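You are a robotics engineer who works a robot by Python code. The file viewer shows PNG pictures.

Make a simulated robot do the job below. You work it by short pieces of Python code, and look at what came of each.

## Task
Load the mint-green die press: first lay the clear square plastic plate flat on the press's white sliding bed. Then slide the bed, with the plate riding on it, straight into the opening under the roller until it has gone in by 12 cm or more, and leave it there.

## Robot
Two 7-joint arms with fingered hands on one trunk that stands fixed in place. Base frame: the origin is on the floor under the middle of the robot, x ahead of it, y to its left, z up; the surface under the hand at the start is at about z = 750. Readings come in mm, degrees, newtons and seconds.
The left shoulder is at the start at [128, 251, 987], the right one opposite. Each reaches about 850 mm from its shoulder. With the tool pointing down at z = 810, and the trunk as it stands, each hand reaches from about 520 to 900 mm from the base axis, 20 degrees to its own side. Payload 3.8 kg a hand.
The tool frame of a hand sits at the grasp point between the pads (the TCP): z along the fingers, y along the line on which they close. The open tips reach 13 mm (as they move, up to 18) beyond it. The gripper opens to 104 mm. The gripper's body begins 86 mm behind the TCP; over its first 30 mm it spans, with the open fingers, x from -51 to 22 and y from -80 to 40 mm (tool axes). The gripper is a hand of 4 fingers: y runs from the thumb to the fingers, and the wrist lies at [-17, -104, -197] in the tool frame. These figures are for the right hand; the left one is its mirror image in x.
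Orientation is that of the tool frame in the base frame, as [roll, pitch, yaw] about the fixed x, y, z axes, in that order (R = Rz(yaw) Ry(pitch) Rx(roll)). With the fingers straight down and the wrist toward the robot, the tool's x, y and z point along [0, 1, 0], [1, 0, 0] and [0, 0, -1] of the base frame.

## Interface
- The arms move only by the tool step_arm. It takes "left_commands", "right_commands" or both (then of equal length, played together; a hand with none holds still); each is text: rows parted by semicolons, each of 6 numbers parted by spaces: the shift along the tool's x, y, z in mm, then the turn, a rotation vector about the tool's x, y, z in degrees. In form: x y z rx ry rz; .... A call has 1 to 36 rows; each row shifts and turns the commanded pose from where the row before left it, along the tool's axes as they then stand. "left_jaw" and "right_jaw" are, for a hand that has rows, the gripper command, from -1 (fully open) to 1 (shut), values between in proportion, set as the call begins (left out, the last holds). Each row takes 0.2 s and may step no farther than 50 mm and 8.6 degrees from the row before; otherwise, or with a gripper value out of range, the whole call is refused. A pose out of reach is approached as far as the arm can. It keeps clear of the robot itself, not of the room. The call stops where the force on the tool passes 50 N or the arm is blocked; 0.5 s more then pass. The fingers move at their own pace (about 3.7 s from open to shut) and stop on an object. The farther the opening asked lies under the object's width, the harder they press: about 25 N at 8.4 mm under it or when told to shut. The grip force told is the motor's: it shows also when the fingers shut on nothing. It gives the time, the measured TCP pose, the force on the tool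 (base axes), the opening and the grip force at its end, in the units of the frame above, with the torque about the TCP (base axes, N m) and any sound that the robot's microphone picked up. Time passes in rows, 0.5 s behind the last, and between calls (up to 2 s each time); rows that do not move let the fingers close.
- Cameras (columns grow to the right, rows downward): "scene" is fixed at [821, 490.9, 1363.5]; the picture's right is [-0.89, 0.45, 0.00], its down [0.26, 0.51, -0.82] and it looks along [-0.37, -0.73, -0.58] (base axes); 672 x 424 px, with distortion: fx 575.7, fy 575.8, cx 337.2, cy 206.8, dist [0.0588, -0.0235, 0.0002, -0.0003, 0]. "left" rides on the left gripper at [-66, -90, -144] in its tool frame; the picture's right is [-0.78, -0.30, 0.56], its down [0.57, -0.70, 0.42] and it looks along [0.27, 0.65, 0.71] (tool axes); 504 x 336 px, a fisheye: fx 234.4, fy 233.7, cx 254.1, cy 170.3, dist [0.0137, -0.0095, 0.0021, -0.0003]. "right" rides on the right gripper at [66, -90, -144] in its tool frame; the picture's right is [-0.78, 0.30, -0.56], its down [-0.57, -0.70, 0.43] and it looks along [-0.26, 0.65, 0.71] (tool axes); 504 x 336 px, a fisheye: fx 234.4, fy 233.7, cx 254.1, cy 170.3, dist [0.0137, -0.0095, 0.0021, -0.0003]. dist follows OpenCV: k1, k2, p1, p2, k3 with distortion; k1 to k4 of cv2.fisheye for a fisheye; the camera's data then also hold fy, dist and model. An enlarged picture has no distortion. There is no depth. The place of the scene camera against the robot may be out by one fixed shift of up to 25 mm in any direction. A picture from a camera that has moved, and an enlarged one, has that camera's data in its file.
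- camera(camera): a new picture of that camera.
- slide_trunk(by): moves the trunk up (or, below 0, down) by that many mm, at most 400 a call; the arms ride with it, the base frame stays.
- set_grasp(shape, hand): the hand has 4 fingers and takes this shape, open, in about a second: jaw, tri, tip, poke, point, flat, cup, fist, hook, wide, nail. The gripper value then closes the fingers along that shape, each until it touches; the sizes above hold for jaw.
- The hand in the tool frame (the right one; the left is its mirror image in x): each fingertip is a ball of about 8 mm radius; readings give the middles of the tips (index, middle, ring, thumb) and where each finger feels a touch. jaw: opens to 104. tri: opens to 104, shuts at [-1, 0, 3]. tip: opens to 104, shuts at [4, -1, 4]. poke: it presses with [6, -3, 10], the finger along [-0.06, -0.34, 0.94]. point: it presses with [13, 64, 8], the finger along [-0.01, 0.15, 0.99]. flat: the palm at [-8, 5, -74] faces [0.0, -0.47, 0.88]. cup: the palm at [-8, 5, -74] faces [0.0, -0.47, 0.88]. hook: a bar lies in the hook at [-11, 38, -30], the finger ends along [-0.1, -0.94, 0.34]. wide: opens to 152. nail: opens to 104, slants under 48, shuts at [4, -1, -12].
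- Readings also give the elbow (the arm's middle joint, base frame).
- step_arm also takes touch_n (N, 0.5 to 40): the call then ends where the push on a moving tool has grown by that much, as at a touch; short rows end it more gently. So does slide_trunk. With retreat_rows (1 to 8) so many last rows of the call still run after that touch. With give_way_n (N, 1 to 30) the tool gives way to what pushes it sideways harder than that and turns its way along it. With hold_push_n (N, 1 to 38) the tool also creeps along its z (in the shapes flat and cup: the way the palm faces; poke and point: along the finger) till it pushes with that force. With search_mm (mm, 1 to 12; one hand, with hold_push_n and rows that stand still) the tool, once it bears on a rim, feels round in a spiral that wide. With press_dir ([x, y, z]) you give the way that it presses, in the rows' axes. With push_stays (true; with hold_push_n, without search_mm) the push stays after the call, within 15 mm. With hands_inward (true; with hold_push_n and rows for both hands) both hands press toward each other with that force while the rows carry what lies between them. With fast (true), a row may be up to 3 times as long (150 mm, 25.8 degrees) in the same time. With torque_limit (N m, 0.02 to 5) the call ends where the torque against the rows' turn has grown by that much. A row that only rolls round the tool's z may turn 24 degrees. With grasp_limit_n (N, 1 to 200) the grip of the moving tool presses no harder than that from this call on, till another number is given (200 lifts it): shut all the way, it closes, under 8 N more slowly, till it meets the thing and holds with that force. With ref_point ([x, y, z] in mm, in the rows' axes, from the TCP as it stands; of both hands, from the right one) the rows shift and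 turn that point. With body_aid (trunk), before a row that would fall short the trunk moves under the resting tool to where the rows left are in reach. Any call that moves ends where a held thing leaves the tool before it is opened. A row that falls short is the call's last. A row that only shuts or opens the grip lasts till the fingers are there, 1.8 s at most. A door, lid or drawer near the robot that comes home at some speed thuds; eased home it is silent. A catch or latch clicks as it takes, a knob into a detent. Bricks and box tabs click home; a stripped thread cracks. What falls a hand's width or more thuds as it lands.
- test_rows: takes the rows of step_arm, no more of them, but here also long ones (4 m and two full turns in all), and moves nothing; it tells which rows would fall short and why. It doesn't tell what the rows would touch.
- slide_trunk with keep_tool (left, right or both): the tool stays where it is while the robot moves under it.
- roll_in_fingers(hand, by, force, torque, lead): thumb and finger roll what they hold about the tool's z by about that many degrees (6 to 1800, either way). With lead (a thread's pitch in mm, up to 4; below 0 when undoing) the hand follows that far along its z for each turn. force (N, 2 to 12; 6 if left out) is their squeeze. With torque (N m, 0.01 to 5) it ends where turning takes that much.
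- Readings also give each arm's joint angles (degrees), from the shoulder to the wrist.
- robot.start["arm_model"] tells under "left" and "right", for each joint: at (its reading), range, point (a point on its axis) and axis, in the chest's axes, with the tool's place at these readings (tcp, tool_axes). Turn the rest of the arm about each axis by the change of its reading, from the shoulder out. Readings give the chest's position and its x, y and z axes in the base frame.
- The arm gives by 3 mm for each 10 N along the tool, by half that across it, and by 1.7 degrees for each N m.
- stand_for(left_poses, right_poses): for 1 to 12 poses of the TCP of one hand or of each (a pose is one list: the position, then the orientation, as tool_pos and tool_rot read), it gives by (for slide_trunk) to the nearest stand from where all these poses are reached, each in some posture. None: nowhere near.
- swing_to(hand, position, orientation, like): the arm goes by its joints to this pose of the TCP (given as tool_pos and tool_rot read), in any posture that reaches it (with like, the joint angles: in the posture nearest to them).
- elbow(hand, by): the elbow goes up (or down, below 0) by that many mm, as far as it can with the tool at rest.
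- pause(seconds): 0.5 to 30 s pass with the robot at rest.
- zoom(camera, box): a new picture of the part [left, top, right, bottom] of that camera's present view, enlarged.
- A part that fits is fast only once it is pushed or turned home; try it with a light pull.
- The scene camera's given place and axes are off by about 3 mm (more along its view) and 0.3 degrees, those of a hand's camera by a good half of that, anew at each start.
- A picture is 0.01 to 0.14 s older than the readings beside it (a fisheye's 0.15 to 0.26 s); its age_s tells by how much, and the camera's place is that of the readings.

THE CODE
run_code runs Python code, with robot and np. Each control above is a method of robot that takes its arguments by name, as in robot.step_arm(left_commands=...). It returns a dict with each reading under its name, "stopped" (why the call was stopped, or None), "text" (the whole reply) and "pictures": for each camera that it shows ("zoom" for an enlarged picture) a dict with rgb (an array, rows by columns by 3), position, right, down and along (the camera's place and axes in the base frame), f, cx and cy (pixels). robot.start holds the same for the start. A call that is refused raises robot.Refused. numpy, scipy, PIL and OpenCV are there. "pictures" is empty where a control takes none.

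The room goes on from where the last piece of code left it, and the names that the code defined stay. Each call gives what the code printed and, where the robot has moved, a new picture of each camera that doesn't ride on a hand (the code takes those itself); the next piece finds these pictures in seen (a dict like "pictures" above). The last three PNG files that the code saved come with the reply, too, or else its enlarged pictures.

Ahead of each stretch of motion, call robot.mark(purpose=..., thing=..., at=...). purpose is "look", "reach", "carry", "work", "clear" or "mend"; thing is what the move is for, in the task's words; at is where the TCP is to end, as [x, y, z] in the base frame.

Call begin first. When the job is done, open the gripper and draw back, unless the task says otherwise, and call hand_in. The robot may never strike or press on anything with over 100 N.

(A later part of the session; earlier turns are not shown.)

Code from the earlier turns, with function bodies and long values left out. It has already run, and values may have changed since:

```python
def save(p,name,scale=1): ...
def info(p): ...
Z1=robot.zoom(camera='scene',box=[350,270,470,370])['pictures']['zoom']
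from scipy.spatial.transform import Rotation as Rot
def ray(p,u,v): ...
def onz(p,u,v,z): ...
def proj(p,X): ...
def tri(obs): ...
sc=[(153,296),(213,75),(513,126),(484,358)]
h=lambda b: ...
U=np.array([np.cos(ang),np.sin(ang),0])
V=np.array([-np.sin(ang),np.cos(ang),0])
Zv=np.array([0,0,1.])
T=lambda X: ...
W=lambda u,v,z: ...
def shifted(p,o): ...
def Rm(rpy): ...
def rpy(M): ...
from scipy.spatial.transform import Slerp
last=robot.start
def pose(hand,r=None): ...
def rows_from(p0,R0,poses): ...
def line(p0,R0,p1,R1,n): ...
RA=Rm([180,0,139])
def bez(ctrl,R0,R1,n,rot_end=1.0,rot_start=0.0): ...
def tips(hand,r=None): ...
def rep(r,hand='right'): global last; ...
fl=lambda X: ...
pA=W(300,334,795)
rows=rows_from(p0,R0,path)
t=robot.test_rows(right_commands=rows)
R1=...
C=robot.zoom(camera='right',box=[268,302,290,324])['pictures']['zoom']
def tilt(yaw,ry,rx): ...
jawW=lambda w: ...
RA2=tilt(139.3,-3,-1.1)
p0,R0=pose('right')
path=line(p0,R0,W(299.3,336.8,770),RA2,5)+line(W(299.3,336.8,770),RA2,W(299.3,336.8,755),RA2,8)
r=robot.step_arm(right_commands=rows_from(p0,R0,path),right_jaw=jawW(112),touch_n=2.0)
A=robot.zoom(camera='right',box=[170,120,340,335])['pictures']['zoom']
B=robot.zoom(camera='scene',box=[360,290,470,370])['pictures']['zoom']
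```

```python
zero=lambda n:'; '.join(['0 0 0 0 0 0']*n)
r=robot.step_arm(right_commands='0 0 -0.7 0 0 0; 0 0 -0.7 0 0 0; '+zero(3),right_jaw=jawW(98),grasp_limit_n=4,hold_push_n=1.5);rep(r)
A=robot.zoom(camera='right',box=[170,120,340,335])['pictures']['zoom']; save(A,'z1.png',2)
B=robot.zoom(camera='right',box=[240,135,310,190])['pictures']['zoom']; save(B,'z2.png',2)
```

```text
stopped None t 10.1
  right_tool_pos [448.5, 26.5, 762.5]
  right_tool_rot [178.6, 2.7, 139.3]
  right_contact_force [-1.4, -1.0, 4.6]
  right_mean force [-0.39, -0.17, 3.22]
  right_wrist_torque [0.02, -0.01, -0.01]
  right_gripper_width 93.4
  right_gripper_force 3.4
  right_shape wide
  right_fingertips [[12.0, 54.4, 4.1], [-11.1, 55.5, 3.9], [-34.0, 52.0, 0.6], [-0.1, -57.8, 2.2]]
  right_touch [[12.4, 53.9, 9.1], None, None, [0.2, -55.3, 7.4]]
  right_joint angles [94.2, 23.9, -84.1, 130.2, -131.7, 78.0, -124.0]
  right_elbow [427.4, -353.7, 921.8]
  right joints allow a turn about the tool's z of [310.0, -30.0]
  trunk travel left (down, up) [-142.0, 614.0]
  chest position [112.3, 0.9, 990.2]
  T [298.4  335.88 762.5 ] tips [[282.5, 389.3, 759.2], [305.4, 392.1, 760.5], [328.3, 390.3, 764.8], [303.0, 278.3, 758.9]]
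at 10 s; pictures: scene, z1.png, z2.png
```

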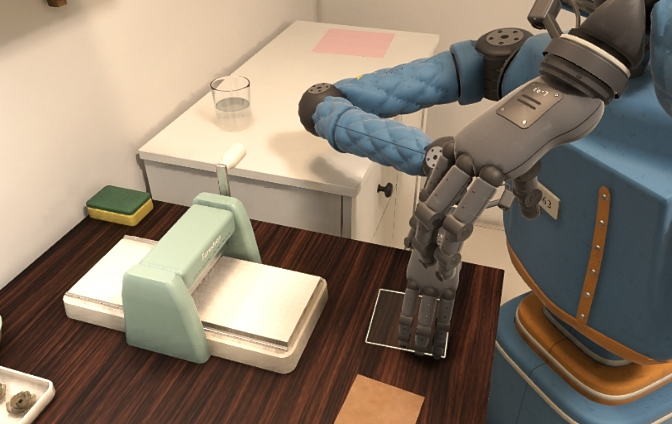

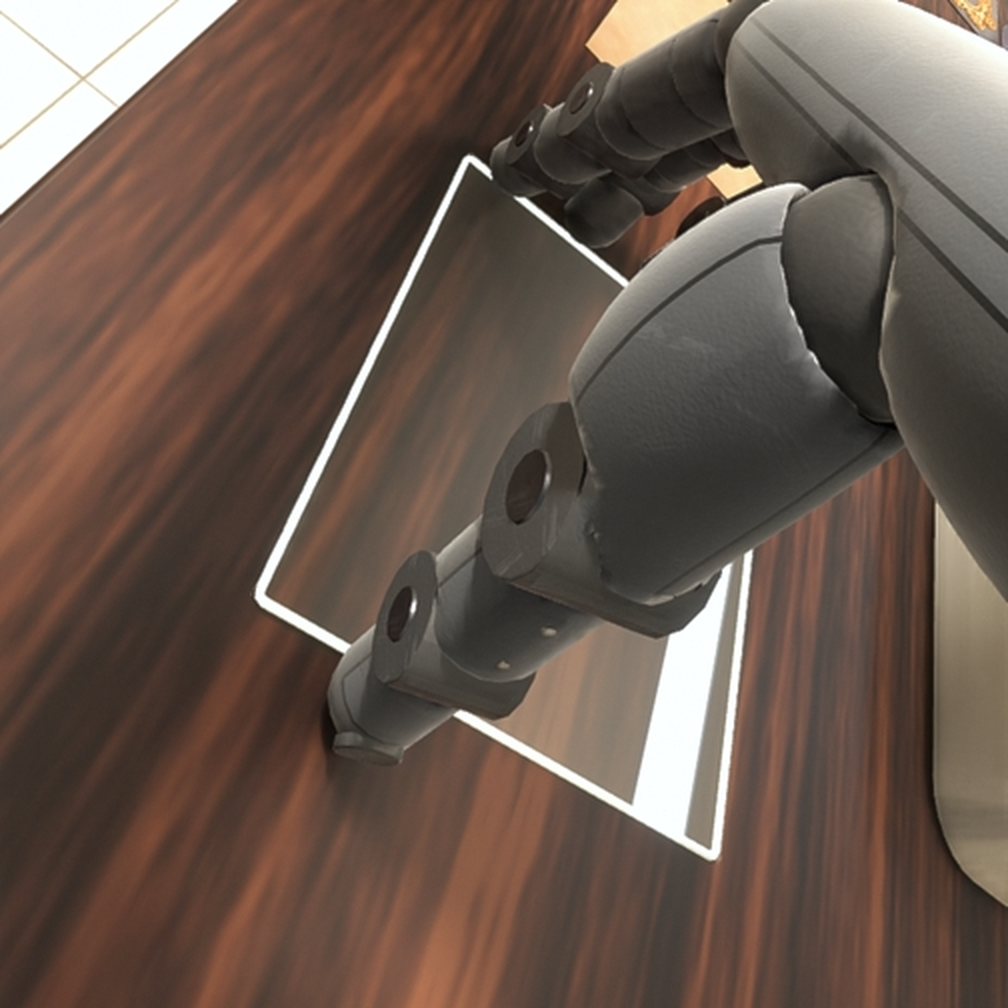

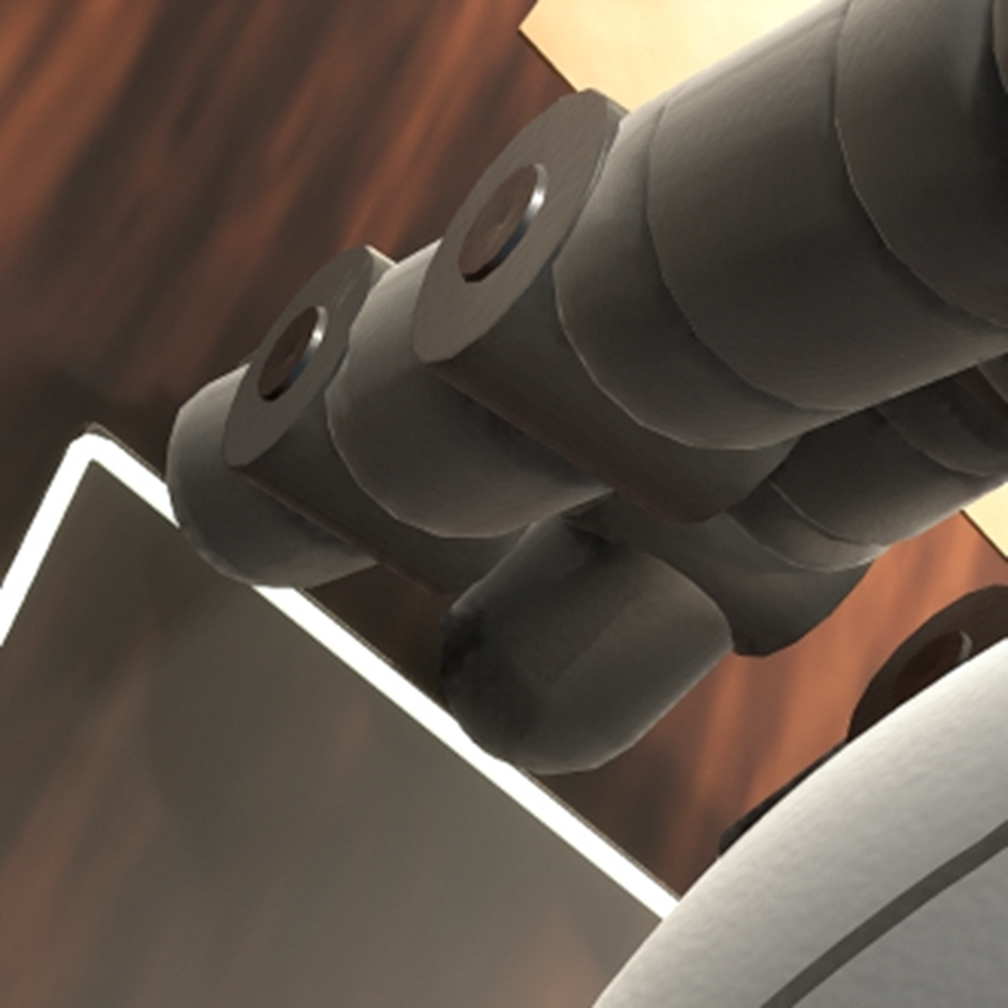

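```python
RB2=tilt(135,-1,-0.9)
p0,R0=pose('right')
pB1=W(229,372,p0[2])
path=bez([p0,W(275,345,p0[2]),W(250,372,p0[2]),pB1],R0,RB2,9)
robot.mark(purpose='work',thing='clear square plastic plate',at=fl(W(188,372,762)))
r=robot.step_arm(right_commands=rows_from(p0,R0,path),hold_push_n=3);rep(r)
R3=robot.camera(camera='right')['pictures']['right'];save(R3,'r.png',2)
A=robot.zoom(camera='right',box=[170,120,340,335])['pictures']['zoom']; save(A,'z1.png',2)
```

```text
stopped None t 12.3
  right_tool_pos [426.1, 100.8, 763.1]
  right_tool_rot [179.0, 1.2, 135.4]
  right_contact_force [0.3, -0.7, 2.5]
  right_wrist_torque [0.05, -0.03, 0.0]
  right_gripper_width 96.6
  right_gripper_force 0.5
  right_shape wide
  right_fingertips [[12.3, 53.2, 5.1], [-11.5, 56.7, 3.0], [-34.7, 56.8, 0.0], [-0.7, -57.8, 2.2]]
  right_touch [[12.2, 52.3, 10.6], None, None, [0.0, -56.1, 8.9]]
  right_joint angles [94.2, 8.3, -85.3, 122.7, -134.6, 84.8, -114.0]
  right_elbow [445.3, -268.7, 918.8]
  right joints allow a turn about the tool's z of [120.0, -40.0]
  trunk travel left (down, up) [-142.0, 614.0]
  chest position [112.7, 1.3, 990.1]
  T [230.02 372.57 763.1 ] tips [[217.4, 425.8, 758.7], [241.2, 429.4, 761.3], [264.3, 429.6, 764.8], [231.2, 314.8, 759.9]]
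at 12 s; pictures: scene, r.png, z1.png
```

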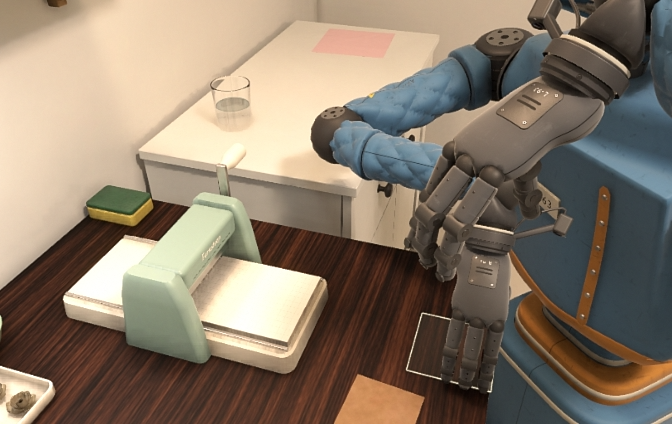

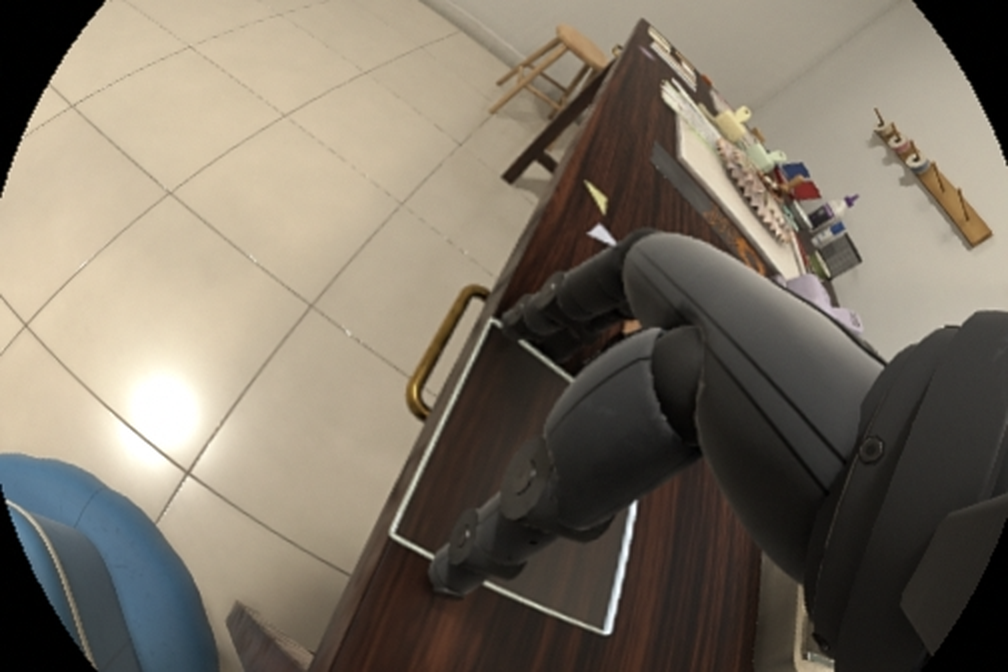

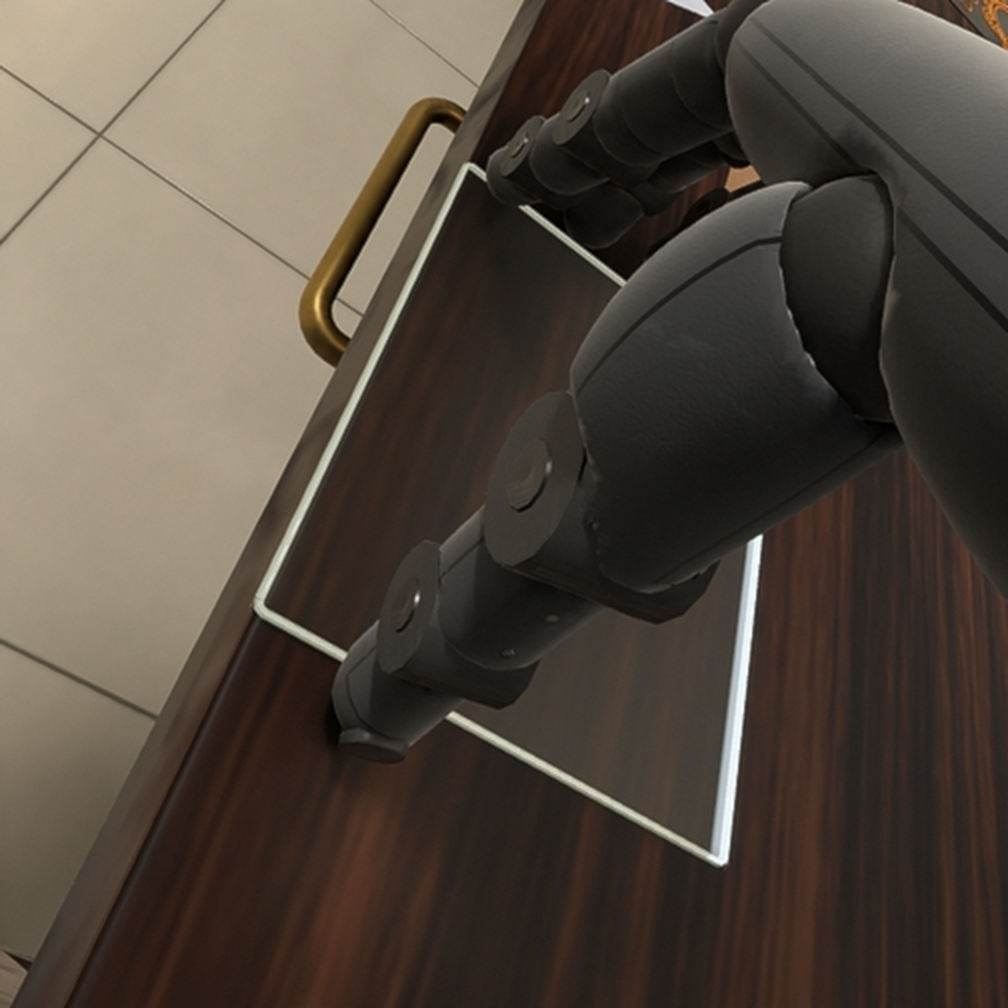

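```python
print([T(onz(A,*h(q),751)) for q in [(470,165),(258,607),(724,862)]], 'edge',[T(onz(A,*h(q),749.3)) for q in [(545,5),(70,1000)]])
RB3=tilt(135.4,-3,-0.9)
p0,R0=pose('right')
pB2=W(189,372.5,p0[2]-0.2)
path=bez([p0,pB2],R0,RB3,7)
rows=rows_from(p0,R0,path);t=robot.test_rows(right_commands=rows+'; 0 0 10 0 0 0');print(t['text'])
if 'every row' in t['text']:
    r=robot.step_arm(right_commands=rows);rep(r)
    R4=robot.camera(camera='right')['pictures']['right']
    A=robot.zoom(camera='right',box=[170,120,340,335])['pictures']['zoom']; save(A,'z1.png',2)
    B=robot.zoom(camera='scene',box=[420,310,540,410])['pictures']['zoom']; save(B,'z2.png',2)
```

```text
[array([210.53, 430.37, 751.  ]), array([210.24, 321.11, 751.  ]), array([319.83, 321.64, 751.  ])] edge [array([210.78, 504.31, 749.3 ]), array([210.71, 270.83, 749.3 ])]
every row is in reach
right fingertips at the last pose, as now bent (base frame): [[427.0, 176.0, 747.0], [446.0, 162.0, 749.0], [462.0, 145.0, 754.0], [357.0, 88.0, 749.0]]
stopped stopped in row 7 (right hand): the held thing left the tool; the commanded pose is now the measured one t 14.1
  right_tool_pos [397.6, 131.1, 760.9]
  right_tool_rot [179.5, 3.0, 134.8]
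  right_contact_force [-0.2, 0.1, 1.0]
  right_wrist_torque [0.04, -0.05, -0.02]
  right_gripper_width 96.7
  right_gripper_force 0.2
  right_shape wide
  right_fingertips [[11.6, 54.4, 5.0], [-11.3, 57.7, 4.9], [-34.7, 56.8, 0.0], [0.2, -57.9, 2.1]]
  right_touch [None, [-12.0, 57.3, 10.9], None, None]
  right_joint angles [94.9, 0.0, -87.3, 120.8, -136.0, 90.0, -108.9]
  right_elbow [445.0, -219.7, 920.6]
  right joints allow a turn about the tool's z of [70.0, -50.0]
  trunk travel left (down, up) [-142.0, 614.0]
  chest position [112.7, 1.5, 990.1]
  stopped in row 7 (right hand) the held thing left the tool; the commanded pose is now the measured one
  T [188.44 373.85 760.9 ] tips [[177.3, 428.3, 755.8], [200.2, 431.5, 757.1], [223.3, 430.5, 763.2], [188.2, 316.0, 758.3]]
at 14 s; pictures: scene, z1.png, z2.png
```

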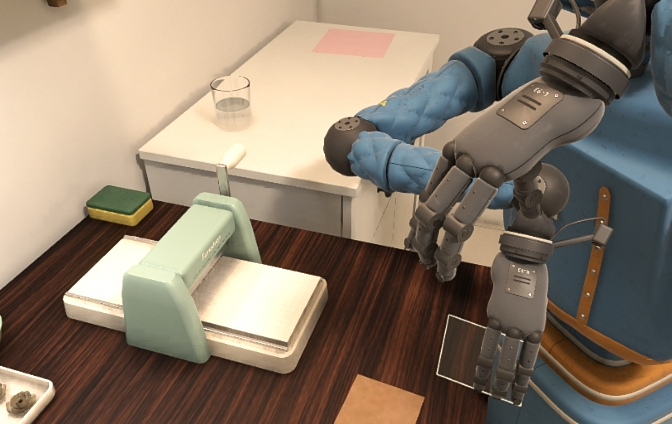

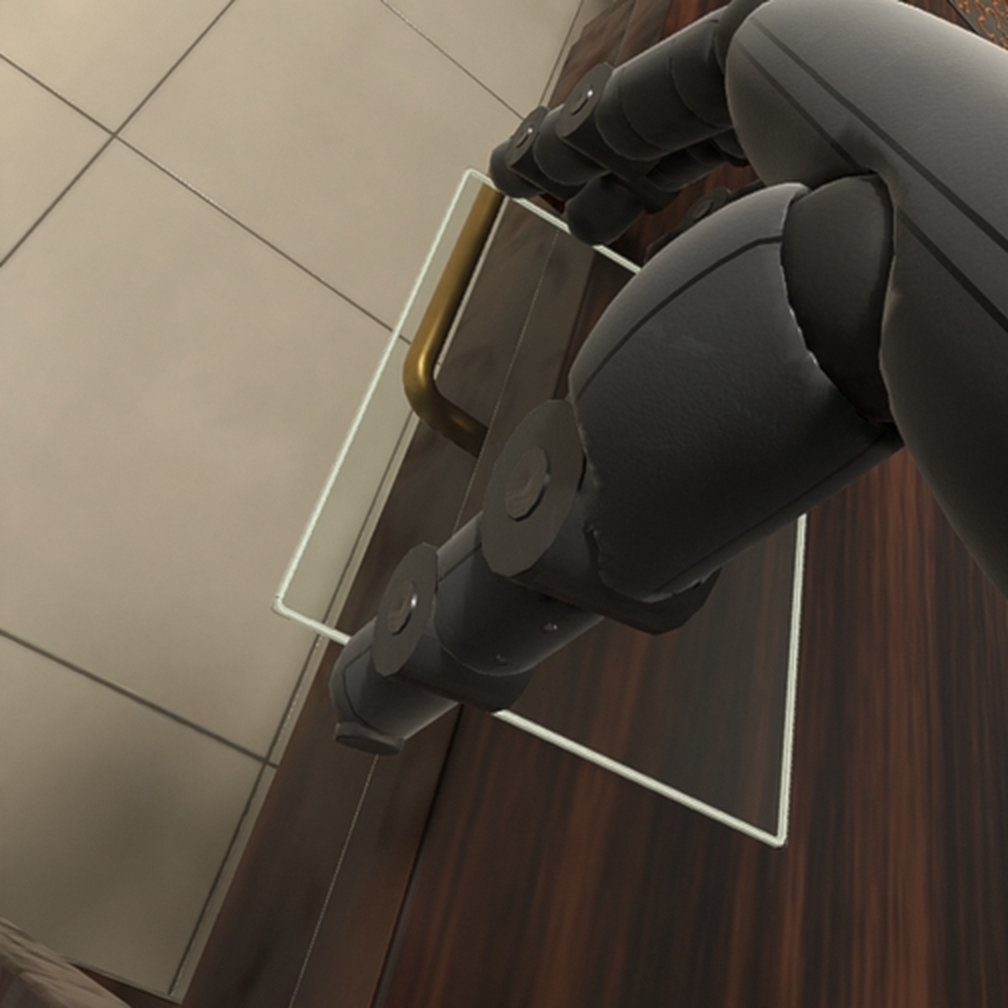

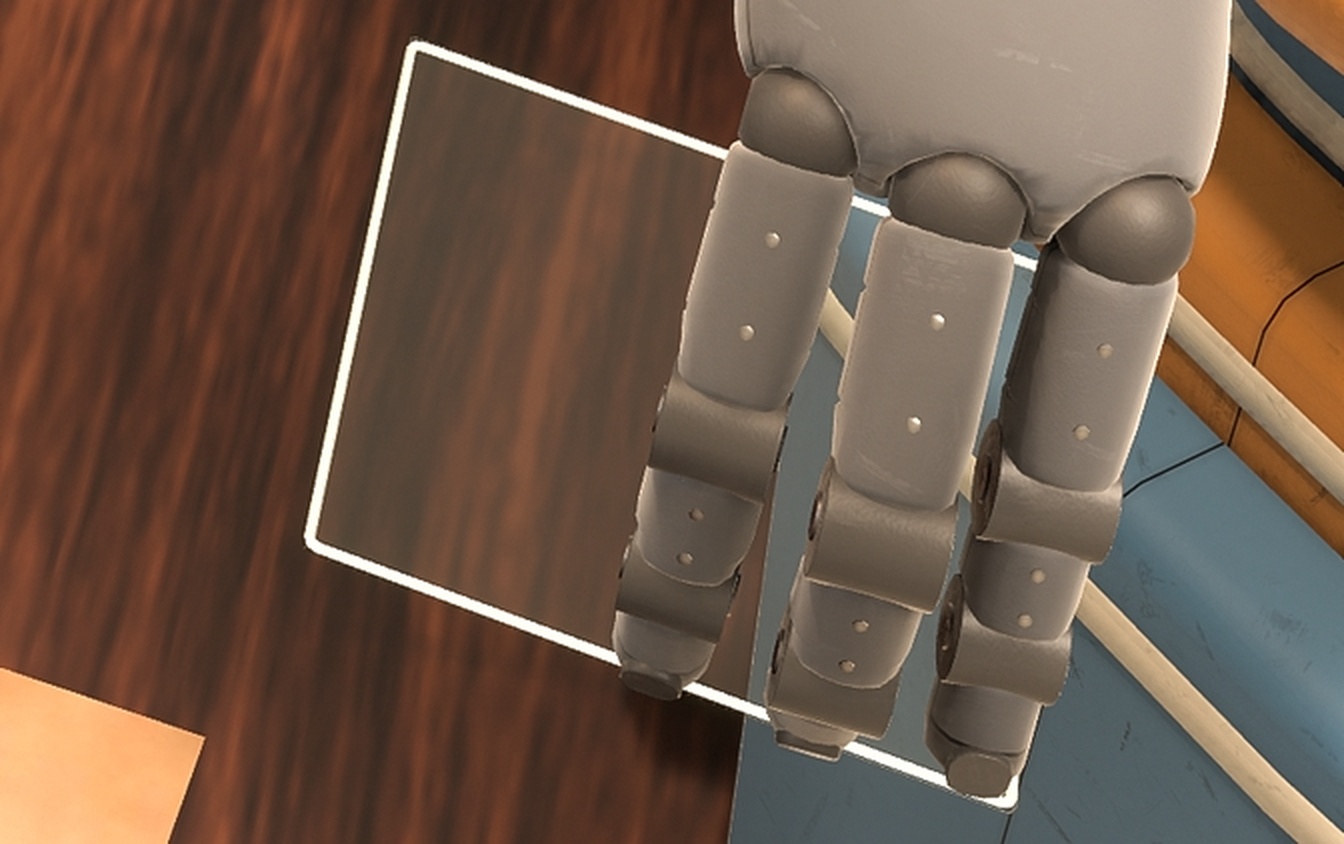

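```python
from scipy.optimize import least_squares
# scene offset from the plate's start pose
ref=[W(273.9,389.3,751),W(282.05,281.5,751),W(390.2,289.5,751)]
ds=[a-onz(Z1,*q,751) for a,q in zip(ref,[sc[3],sc[2],sc[1]])];print(ds);off=np.mean(ds,0)
HS=54.2
CN=dict(NL=(-1,1),NR=(-1,-1),FR=(1,-1),FL=(1,1))
MT=np.stack([U,V,Zv],1)
def pcorner(x,k):
    return MT@(x[:3]+Rot.from_euler('xyz',x[3:],degrees=True).apply([CN[k][0]*HS,CN[k][1]*HS,0]))
def fitplate(obs,x0):
    def res(x):
        out=[]
        for p,k,q in obs:
            o,d=ray(p,*q);X=pcorner(x,k);out+=list(np.cross(X-o,d))
        return out
    s=least_squares(res,np.array(x0,float));print('plate',s.x,'rms',np.sqrt(np.mean(s.fun**2)),{k:T(pcorner(s.x,k)).round(1).tolist() for k in CN});return s.x
Bs=shifted(B,off)
x=fitplate([(A,'NL',h((470,172))),(A,'NR',h((279,606))),(A,'FR',h((781,843))),(Bs,'FR',h((414,46))),(Bs,'FL',h((311,543))),(Bs,'NL',h((1010,802)))],[225,375,751,0,0,0])
print('edge',[T(onz(A,*h(q),749.3)) for q in [(668,5),(385,1000)]],T(onz(Bs,*h((730,840)),749.3)))
```

```text
[array([14.7 , -8.37,  0.  ]), array([15.01, -8.89,  0.  ]), array([15.73, -9.06,  0.  ])]
plate [226.9  379.12 753.35   0.19 -10.6    0.85] rms 0.26628711044727127 {'NL': [172.8, 432.5, 743.6], 'NR': [174.5, 324.1, 743.2], 'FR': [281.0, 325.7, 763.1], 'FL': [279.3, 434.1, 763.5]}
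edge [array([210.86, 548.7 , 749.3 ]), array([213.65, 281.91, 749.3 ])] [212.23 456.6  749.3 ]
at 14 s; pictures: none, as the robot has not moved
```

```python
p0,R0=pose('right')
RG=tilt(135.5,-1.5,-1.2)
robot.mark(purpose='reach',thing='clear square plastic plate',at=fl(W(190.5,376,754)))
path=line(p0,R0,W(189,374.5,762),RG,2)
r=robot.step_arm(right_commands=rows_from(p0,R0,path),right_jaw=jawW(119));rep(r)
A=robot.zoom(camera='right',box=[170,120,340,335])['pictures']['zoom']; save(A,'z1.png',2)
B=robot.zoom(camera='scene',box=[420,310,540,410])['pictures']['zoom']; save(B,'z2.png',2)
```

```text
stopped None t 15.0
  right_tool_pos [399.0, 130.4, 762.0]
  right_tool_rot [178.9, 1.7, 135.4]
  right_contact_force [-0.3, -1.0, -0.3]
  right_wrist_torque [0.0, 0.02, -0.03]
  right_gripper_width 119.4
  right_gripper_force 0.1
  right_shape wide
  right_fingertips [[12.9, 63.1, 1.6], [-10.8, 69.2, -0.4], [-35.8, 66.7, -4.2], [-0.2, -68.3, -3.2]]
  right_joint angles [94.4, 1.2, -86.9, 121.3, -136.2, 88.4, -109.3]
  right_elbow [442.5, -228.5, 922.0]
  right joints allow a turn about the tool's z of [80.0, -50.0]
  trunk travel left (down, up) [-142.0, 614.0]
  chest position [112.7, 1.5, 990.1]
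  T [189.93 374.34 762.  ] tips [[176.6, 437.4, 761.2], [200.2, 443.6, 764.0], [225.1, 441.2, 768.5], [190.5, 306.0, 763.9]]
at 15 s; pictures: scene, z1.png, z2.png
```

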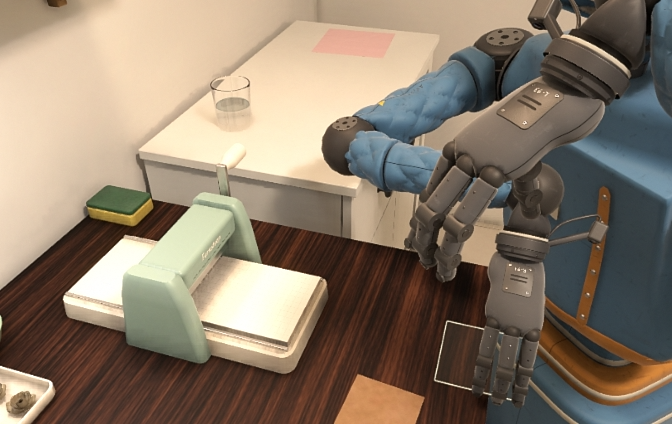

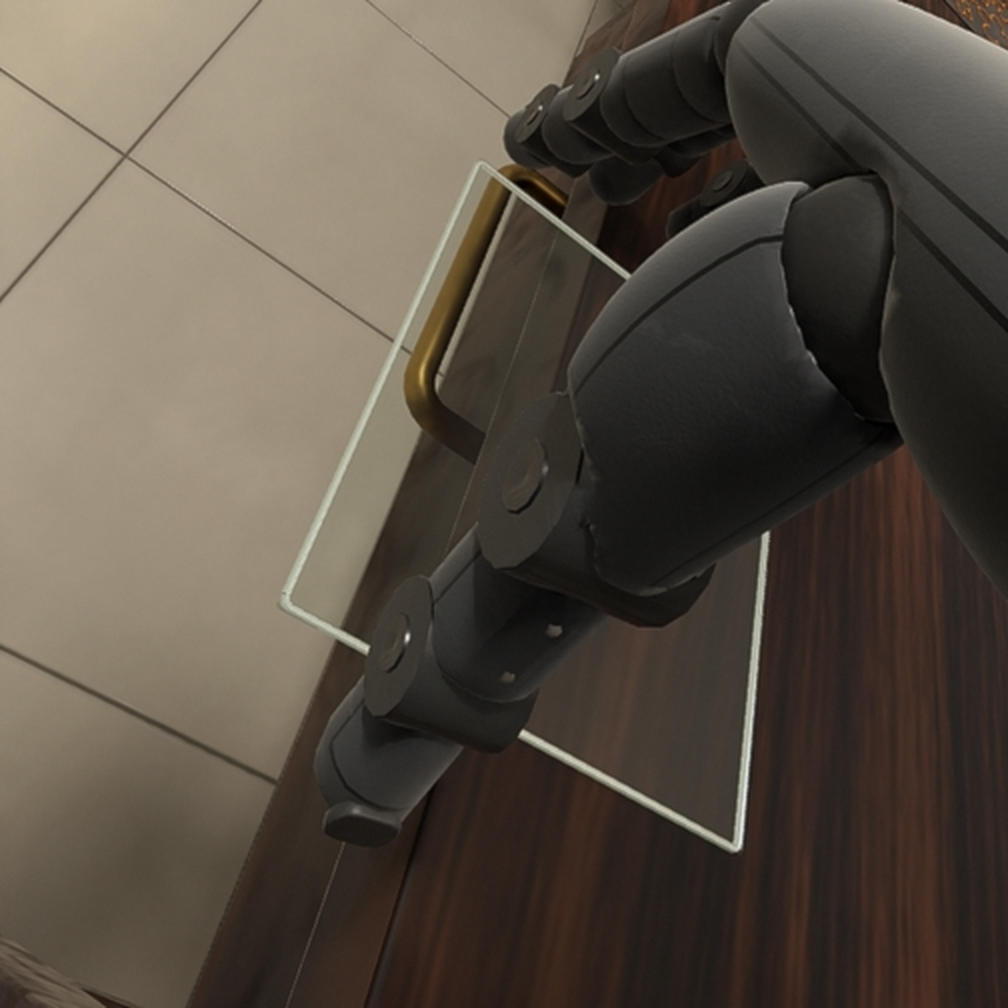

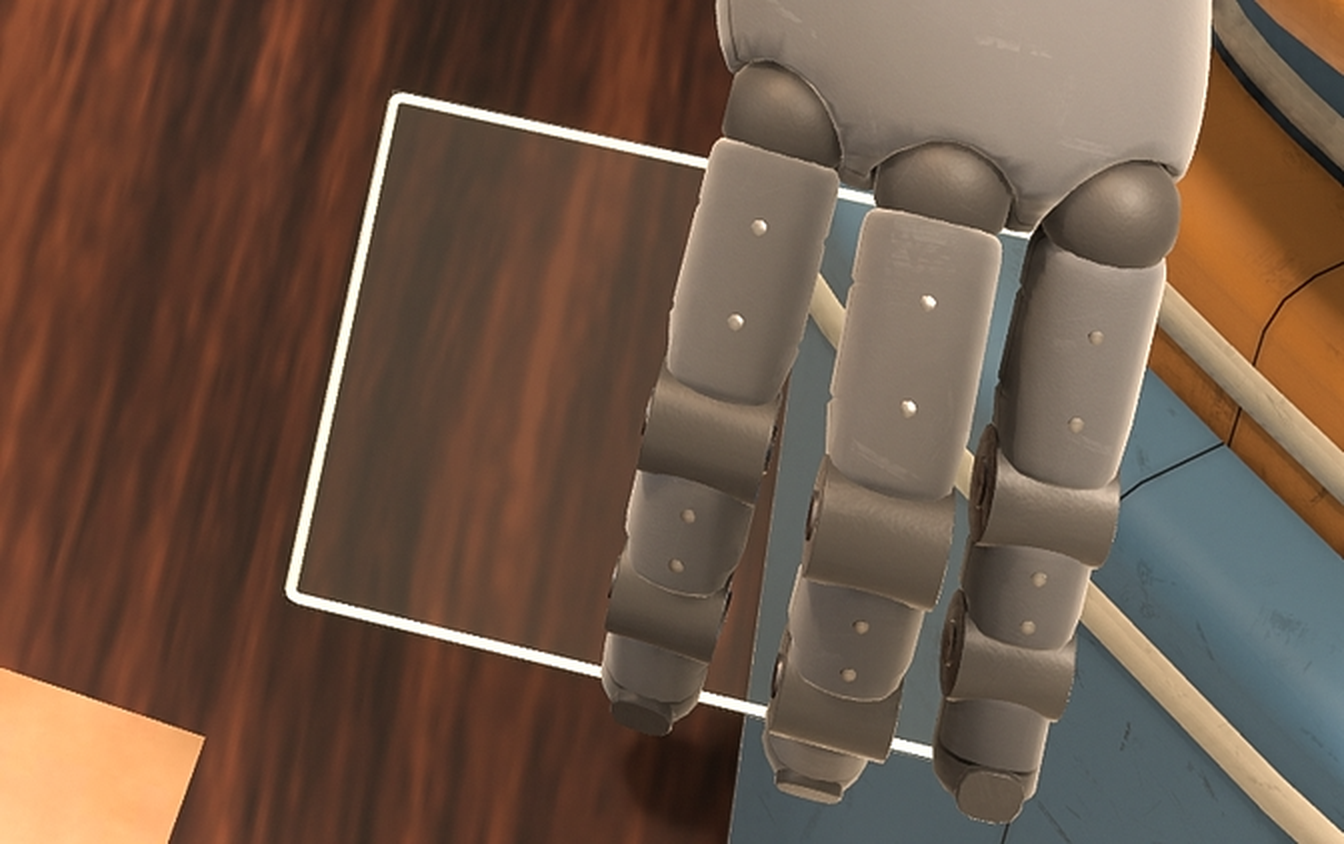

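```python
Bs=shifted(B,off)
x=fitplate([(A,'NL',h((482,164))),(A,'NR',h((285,603))),(A,'FR',h((737,849))),(Bs,'FR',h((396,98))),(Bs,'FL',h((291,597)))],[225,375,751,0,0,0])
print([T(onz(A,*h(q),750.5)) for q in [(482,164),(285,603),(737,849)]],[T(onz(Bs,*h(q),751)) for q in [(396,98),(291,597)]])
print('edge',[T(onz(A,*h(q),749.3)) for q in [(668,5),(365,1000)]])
```

```text
plate [227.86 378.19 750.84  -0.2    1.07   1.03] rms 0.5346671706947307 {'NL': [172.7, 431.4, 751.7], 'NR': [174.7, 323.0, 752.0], 'FR': [283.0, 325.0, 750.0], 'FL': [281.1, 433.3, 749.6]}
[array([173.8 , 432.91, 750.5 ]), array([174.58, 323.07, 750.5 ]), array([284.38, 324.46, 750.5 ])] [array([282.25, 327.04, 751.  ]), array([280.63, 435.  , 751.  ])]
edge [array([212.07, 552.7 , 749.3 ]), array([212.3 , 281.29, 749.3 ])]
at 15 s; pictures: none, as the robot has not moved
```

```python
p0,R0=pose('right')
RG=tilt(135.7,-3,-1.0)
pG=W(191,376.3,753.8)
path=bez([p0,W(191,376.3,760),pG],R0,RG,4)
r=robot.step_arm(right_commands=rows_from(p0,R0,path),touch_n=2.5);rep(r)
A=robot.zoom(camera='right',box=[170,120,340,335])['pictures']['zoom']; save(A,'z0.png',2)
tp=tips('right')
if r['stopped'] is None and not any(r.get('right_touch') or []) and abs(r['right_tool_pos'][2]-753.8)<1.2:
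    r=robot.step_arm(right_commands=zero(3),right_jaw=jawW(104),grasp_limit_n=5);rep(r)
    A=robot.zoom(camera='right',box=[170,120,340,335])['pictures']['zoom']; save(A,'z1.png',2)
    B=robot.zoom(camera='scene',box=[420,310,540,420])['pictures']['zoom']; save(B,'z2.png',2)
```

```text
stopped None t 16.3
  right_tool_pos [401.5, 129.3, 754.0]
  right_tool_rot [178.8, 3.0, 135.8]
  right_contact_force [-0.4, 0.6, 0.3]
  right_wrist_torque [-0.01, 0.0, 0.03]
  right_gripper_width 116.5
  right_gripper_force 0.1
  right_shape wide
  right_fingertips [[13.4, 64.0, 0.9], [-10.8, 67.9, -0.8], [-35.8, 66.7, -4.2], [-0.2, -68.3, -3.2]]
  right_joint angles [94.2, 0.9, -88.4, 120.8, -137.6, 88.0, -109.7]
  right_elbow [442.6, -227.3, 918.2]
  right joints allow a turn about the tool's z of [70.0, -50.0]
  trunk travel left (down, up) [-142.0, 614.0]
  chest position [112.7, 1.5, 990.1]
  T [192.47 375.33 754.  ] tips [[178.2, 439.1, 753.7], [202.2, 443.3, 756.8], [227.0, 442.4, 761.5], [193.5, 307.0, 755.8]]
stopped None t 17.5
  right_tool_pos [401.3, 129.1, 754.3]
  right_tool_rot [178.7, 2.9, 135.8]
  right_contact_force [0.3, -0.9, 1.7]
  right_mean force [-0.39, 0.01, 0.59]
  right_wrist_torque [-0.01, 0.0, 0.0]
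  right_gripper_width 107.5
  right_gripper_force 5.1
  right_shape wide
  right_fingertips [[12.3, 58.4, 3.5], [-11.0, 61.1, 3.5], [-35.0, 58.9, -0.2], [-0.2, -62.4, 0.2]]
  right_touch [[11.4, 51.8, 4.3], None, [-34.7, 54.3, 3.0], [-0.3, -57.4, 1.3]]
  right_joint angles [94.2, 0.9, -88.3, 120.8, -137.5, 88.1, -109.7]
  right_elbow [442.6, -227.3, 918.2]
  right joints allow a turn about the tool's z of [70.0, -50.0]
  trunk travel left (down, up) [-142.0, 614.0]
  chest position [112.6, 1.5, 990.1]
  T [192.47 375.05 754.3 ] tips [[179.5, 433.3, 751.5], [202.7, 436.4, 752.7], [226.5, 434.4, 757.6], [193.6, 312.7, 752.7]]
at 17 s; pictures: scene, z0.png, z1.png, z2.png
```

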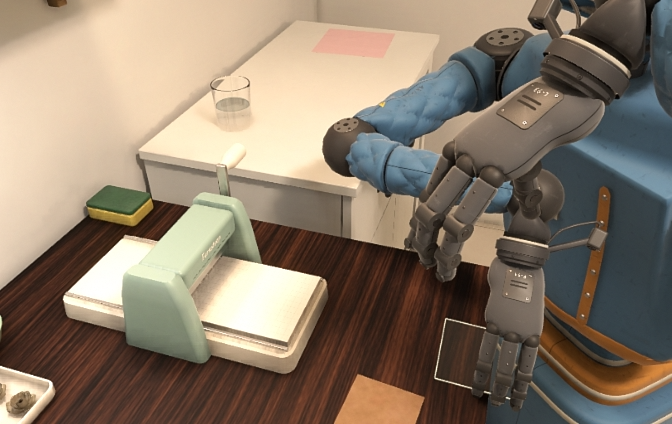

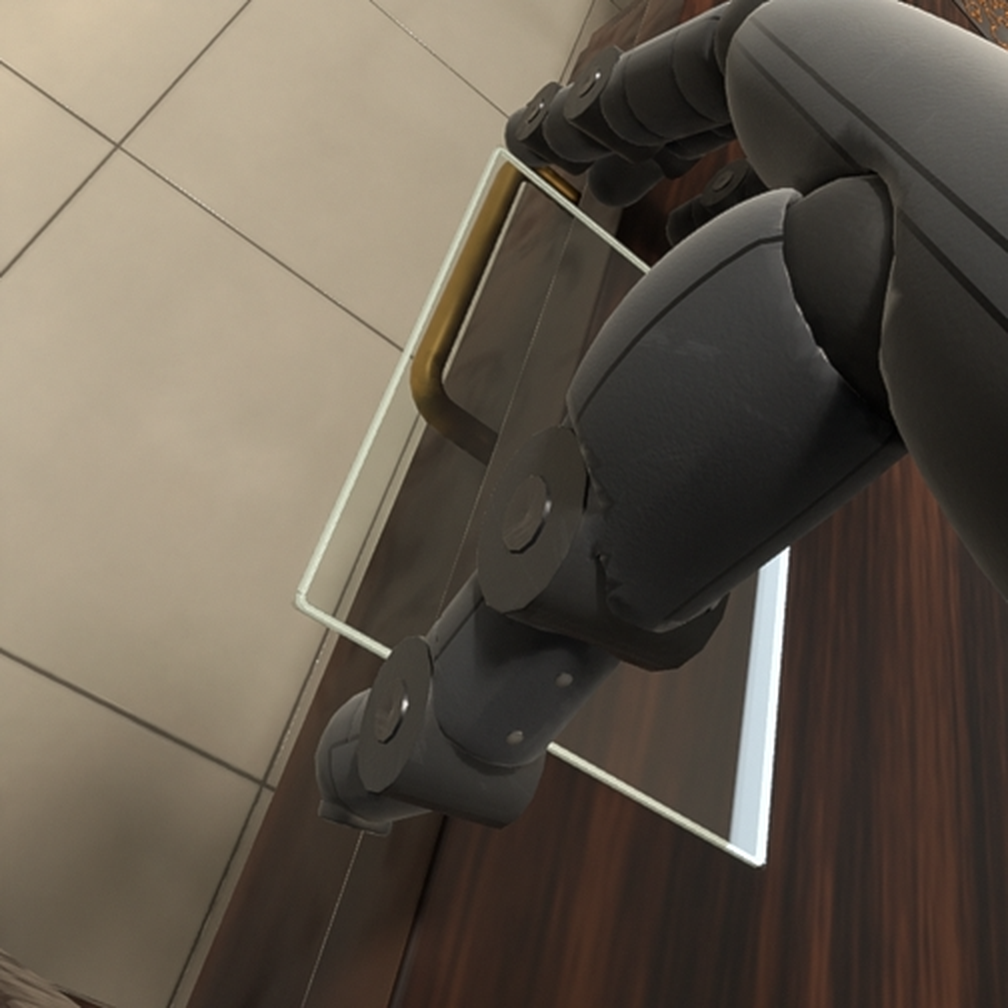

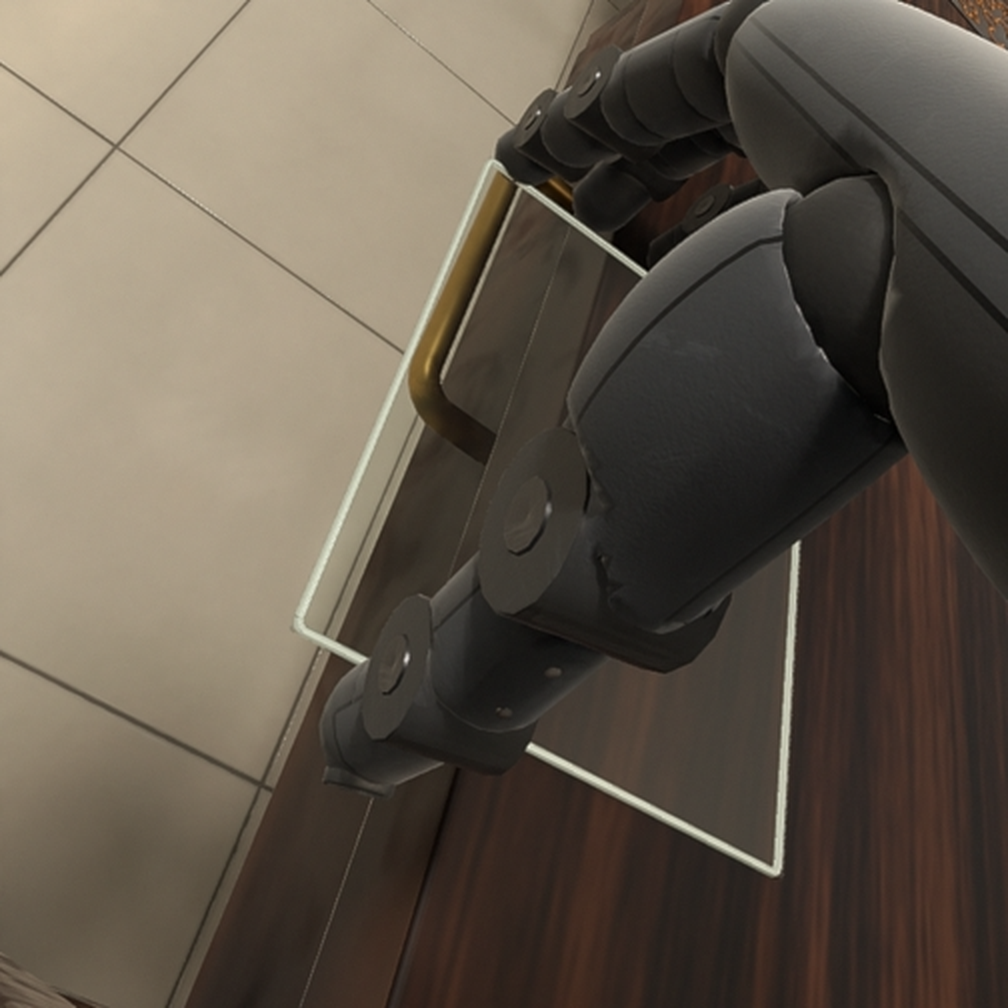

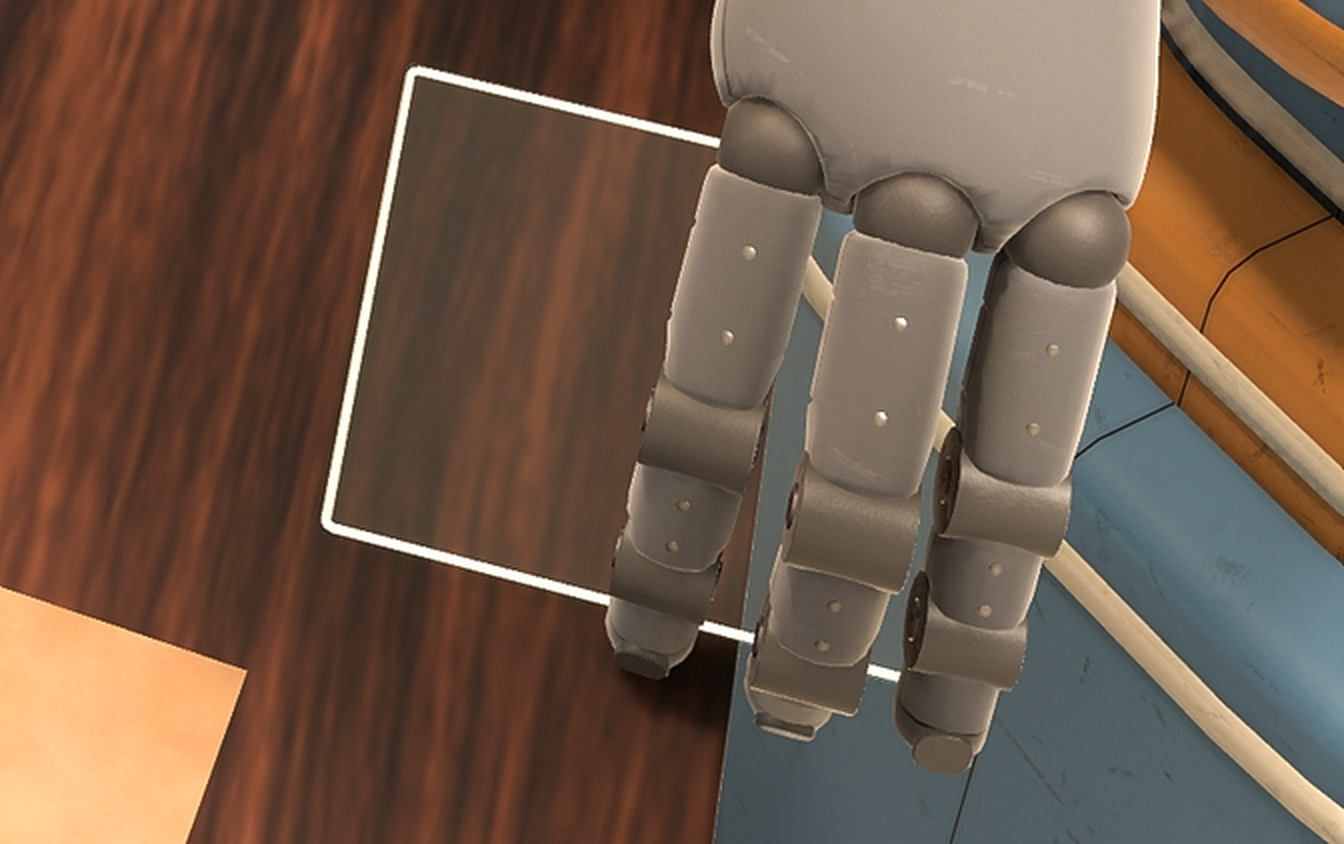

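```python
Bs=shifted(B,off)
x=fitplate([(A,'NL',h((493,163))),(A,'NR',h((298,626))),(A,'FR',h((777,873))),(Bs,'FR',h((413,71))),(Bs,'FL',h((327,525)))],[225,375,751,0,0,0])
p0,R0=pose('right')
robot.mark(purpose='carry',thing='clear square plastic plate',at=fl(W(510,399,800)))
path=bez([p0,p0+W(0,0,14),p0+W(15,0,26),p0+W(60,0,32)],R0,R0,7)
r=robot.step_arm(right_commands=rows_from(p0,R0,path));rep(r)
A=robot.zoom(camera='right',box=[170,120,340,335])['pictures']['zoom']; save(A,'z1.png',2)
B=robot.zoom(camera='scene',box=[385,275,505,385])['pictures']['zoom']; save(B,'z2.png',2)
```

```text
plate [229.02 376.52 751.7   -0.18  -1.71   1.97] rms 0.4952305854480304 {'NL': [173.0, 428.8, 749.9], 'NR': [176.7, 320.5, 750.2], 'FR': [285.0, 324.2, 753.5], 'FL': [281.3, 432.6, 753.2]}
stopped stopped in row 7 (right hand): the held thing left the tool; the commanded pose is now the measured one t 19.3
  right_tool_pos [442.2, 88.3, 785.1]
  right_tool_rot [178.7, 2.8, 135.8]
  right_contact_force [0.0, 0.0, 0.7]
  right_wrist_torque [0.0, 0.0, 0.01]
  right_gripper_width 97.3
  right_gripper_force 0.0
  right_shape wide
  right_fingertips [[12.3, 58.4, 3.5], [-10.7, 61.4, 4.6], [-35.2, 61.0, 0.3], [-0.2, -60.5, 0.3]]
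  right_joint angles [97.6, 10.3, -83.2, 122.6, -130.8, 84.7, -116.7]
  right_elbow [446.8, -279.9, 940.8]
  right joints allow a turn about the tool's z of [350.0, -40.0]
  trunk travel left (down, up) [-142.0, 614.0]
  chest position [112.8, 1.4, 990.1]
  stopped in row 7 (right hand) the held thing left the tool; the commanded pose is now the measured one
  T [250.25 375.12 785.1 ] tips [[237.3, 433.4, 782.3], [260.2, 436.8, 782.4], [284.5, 436.6, 787.9], [251.4, 314.7, 783.4]]
at 20 s; pictures: scene, z1.png, z2.png
```

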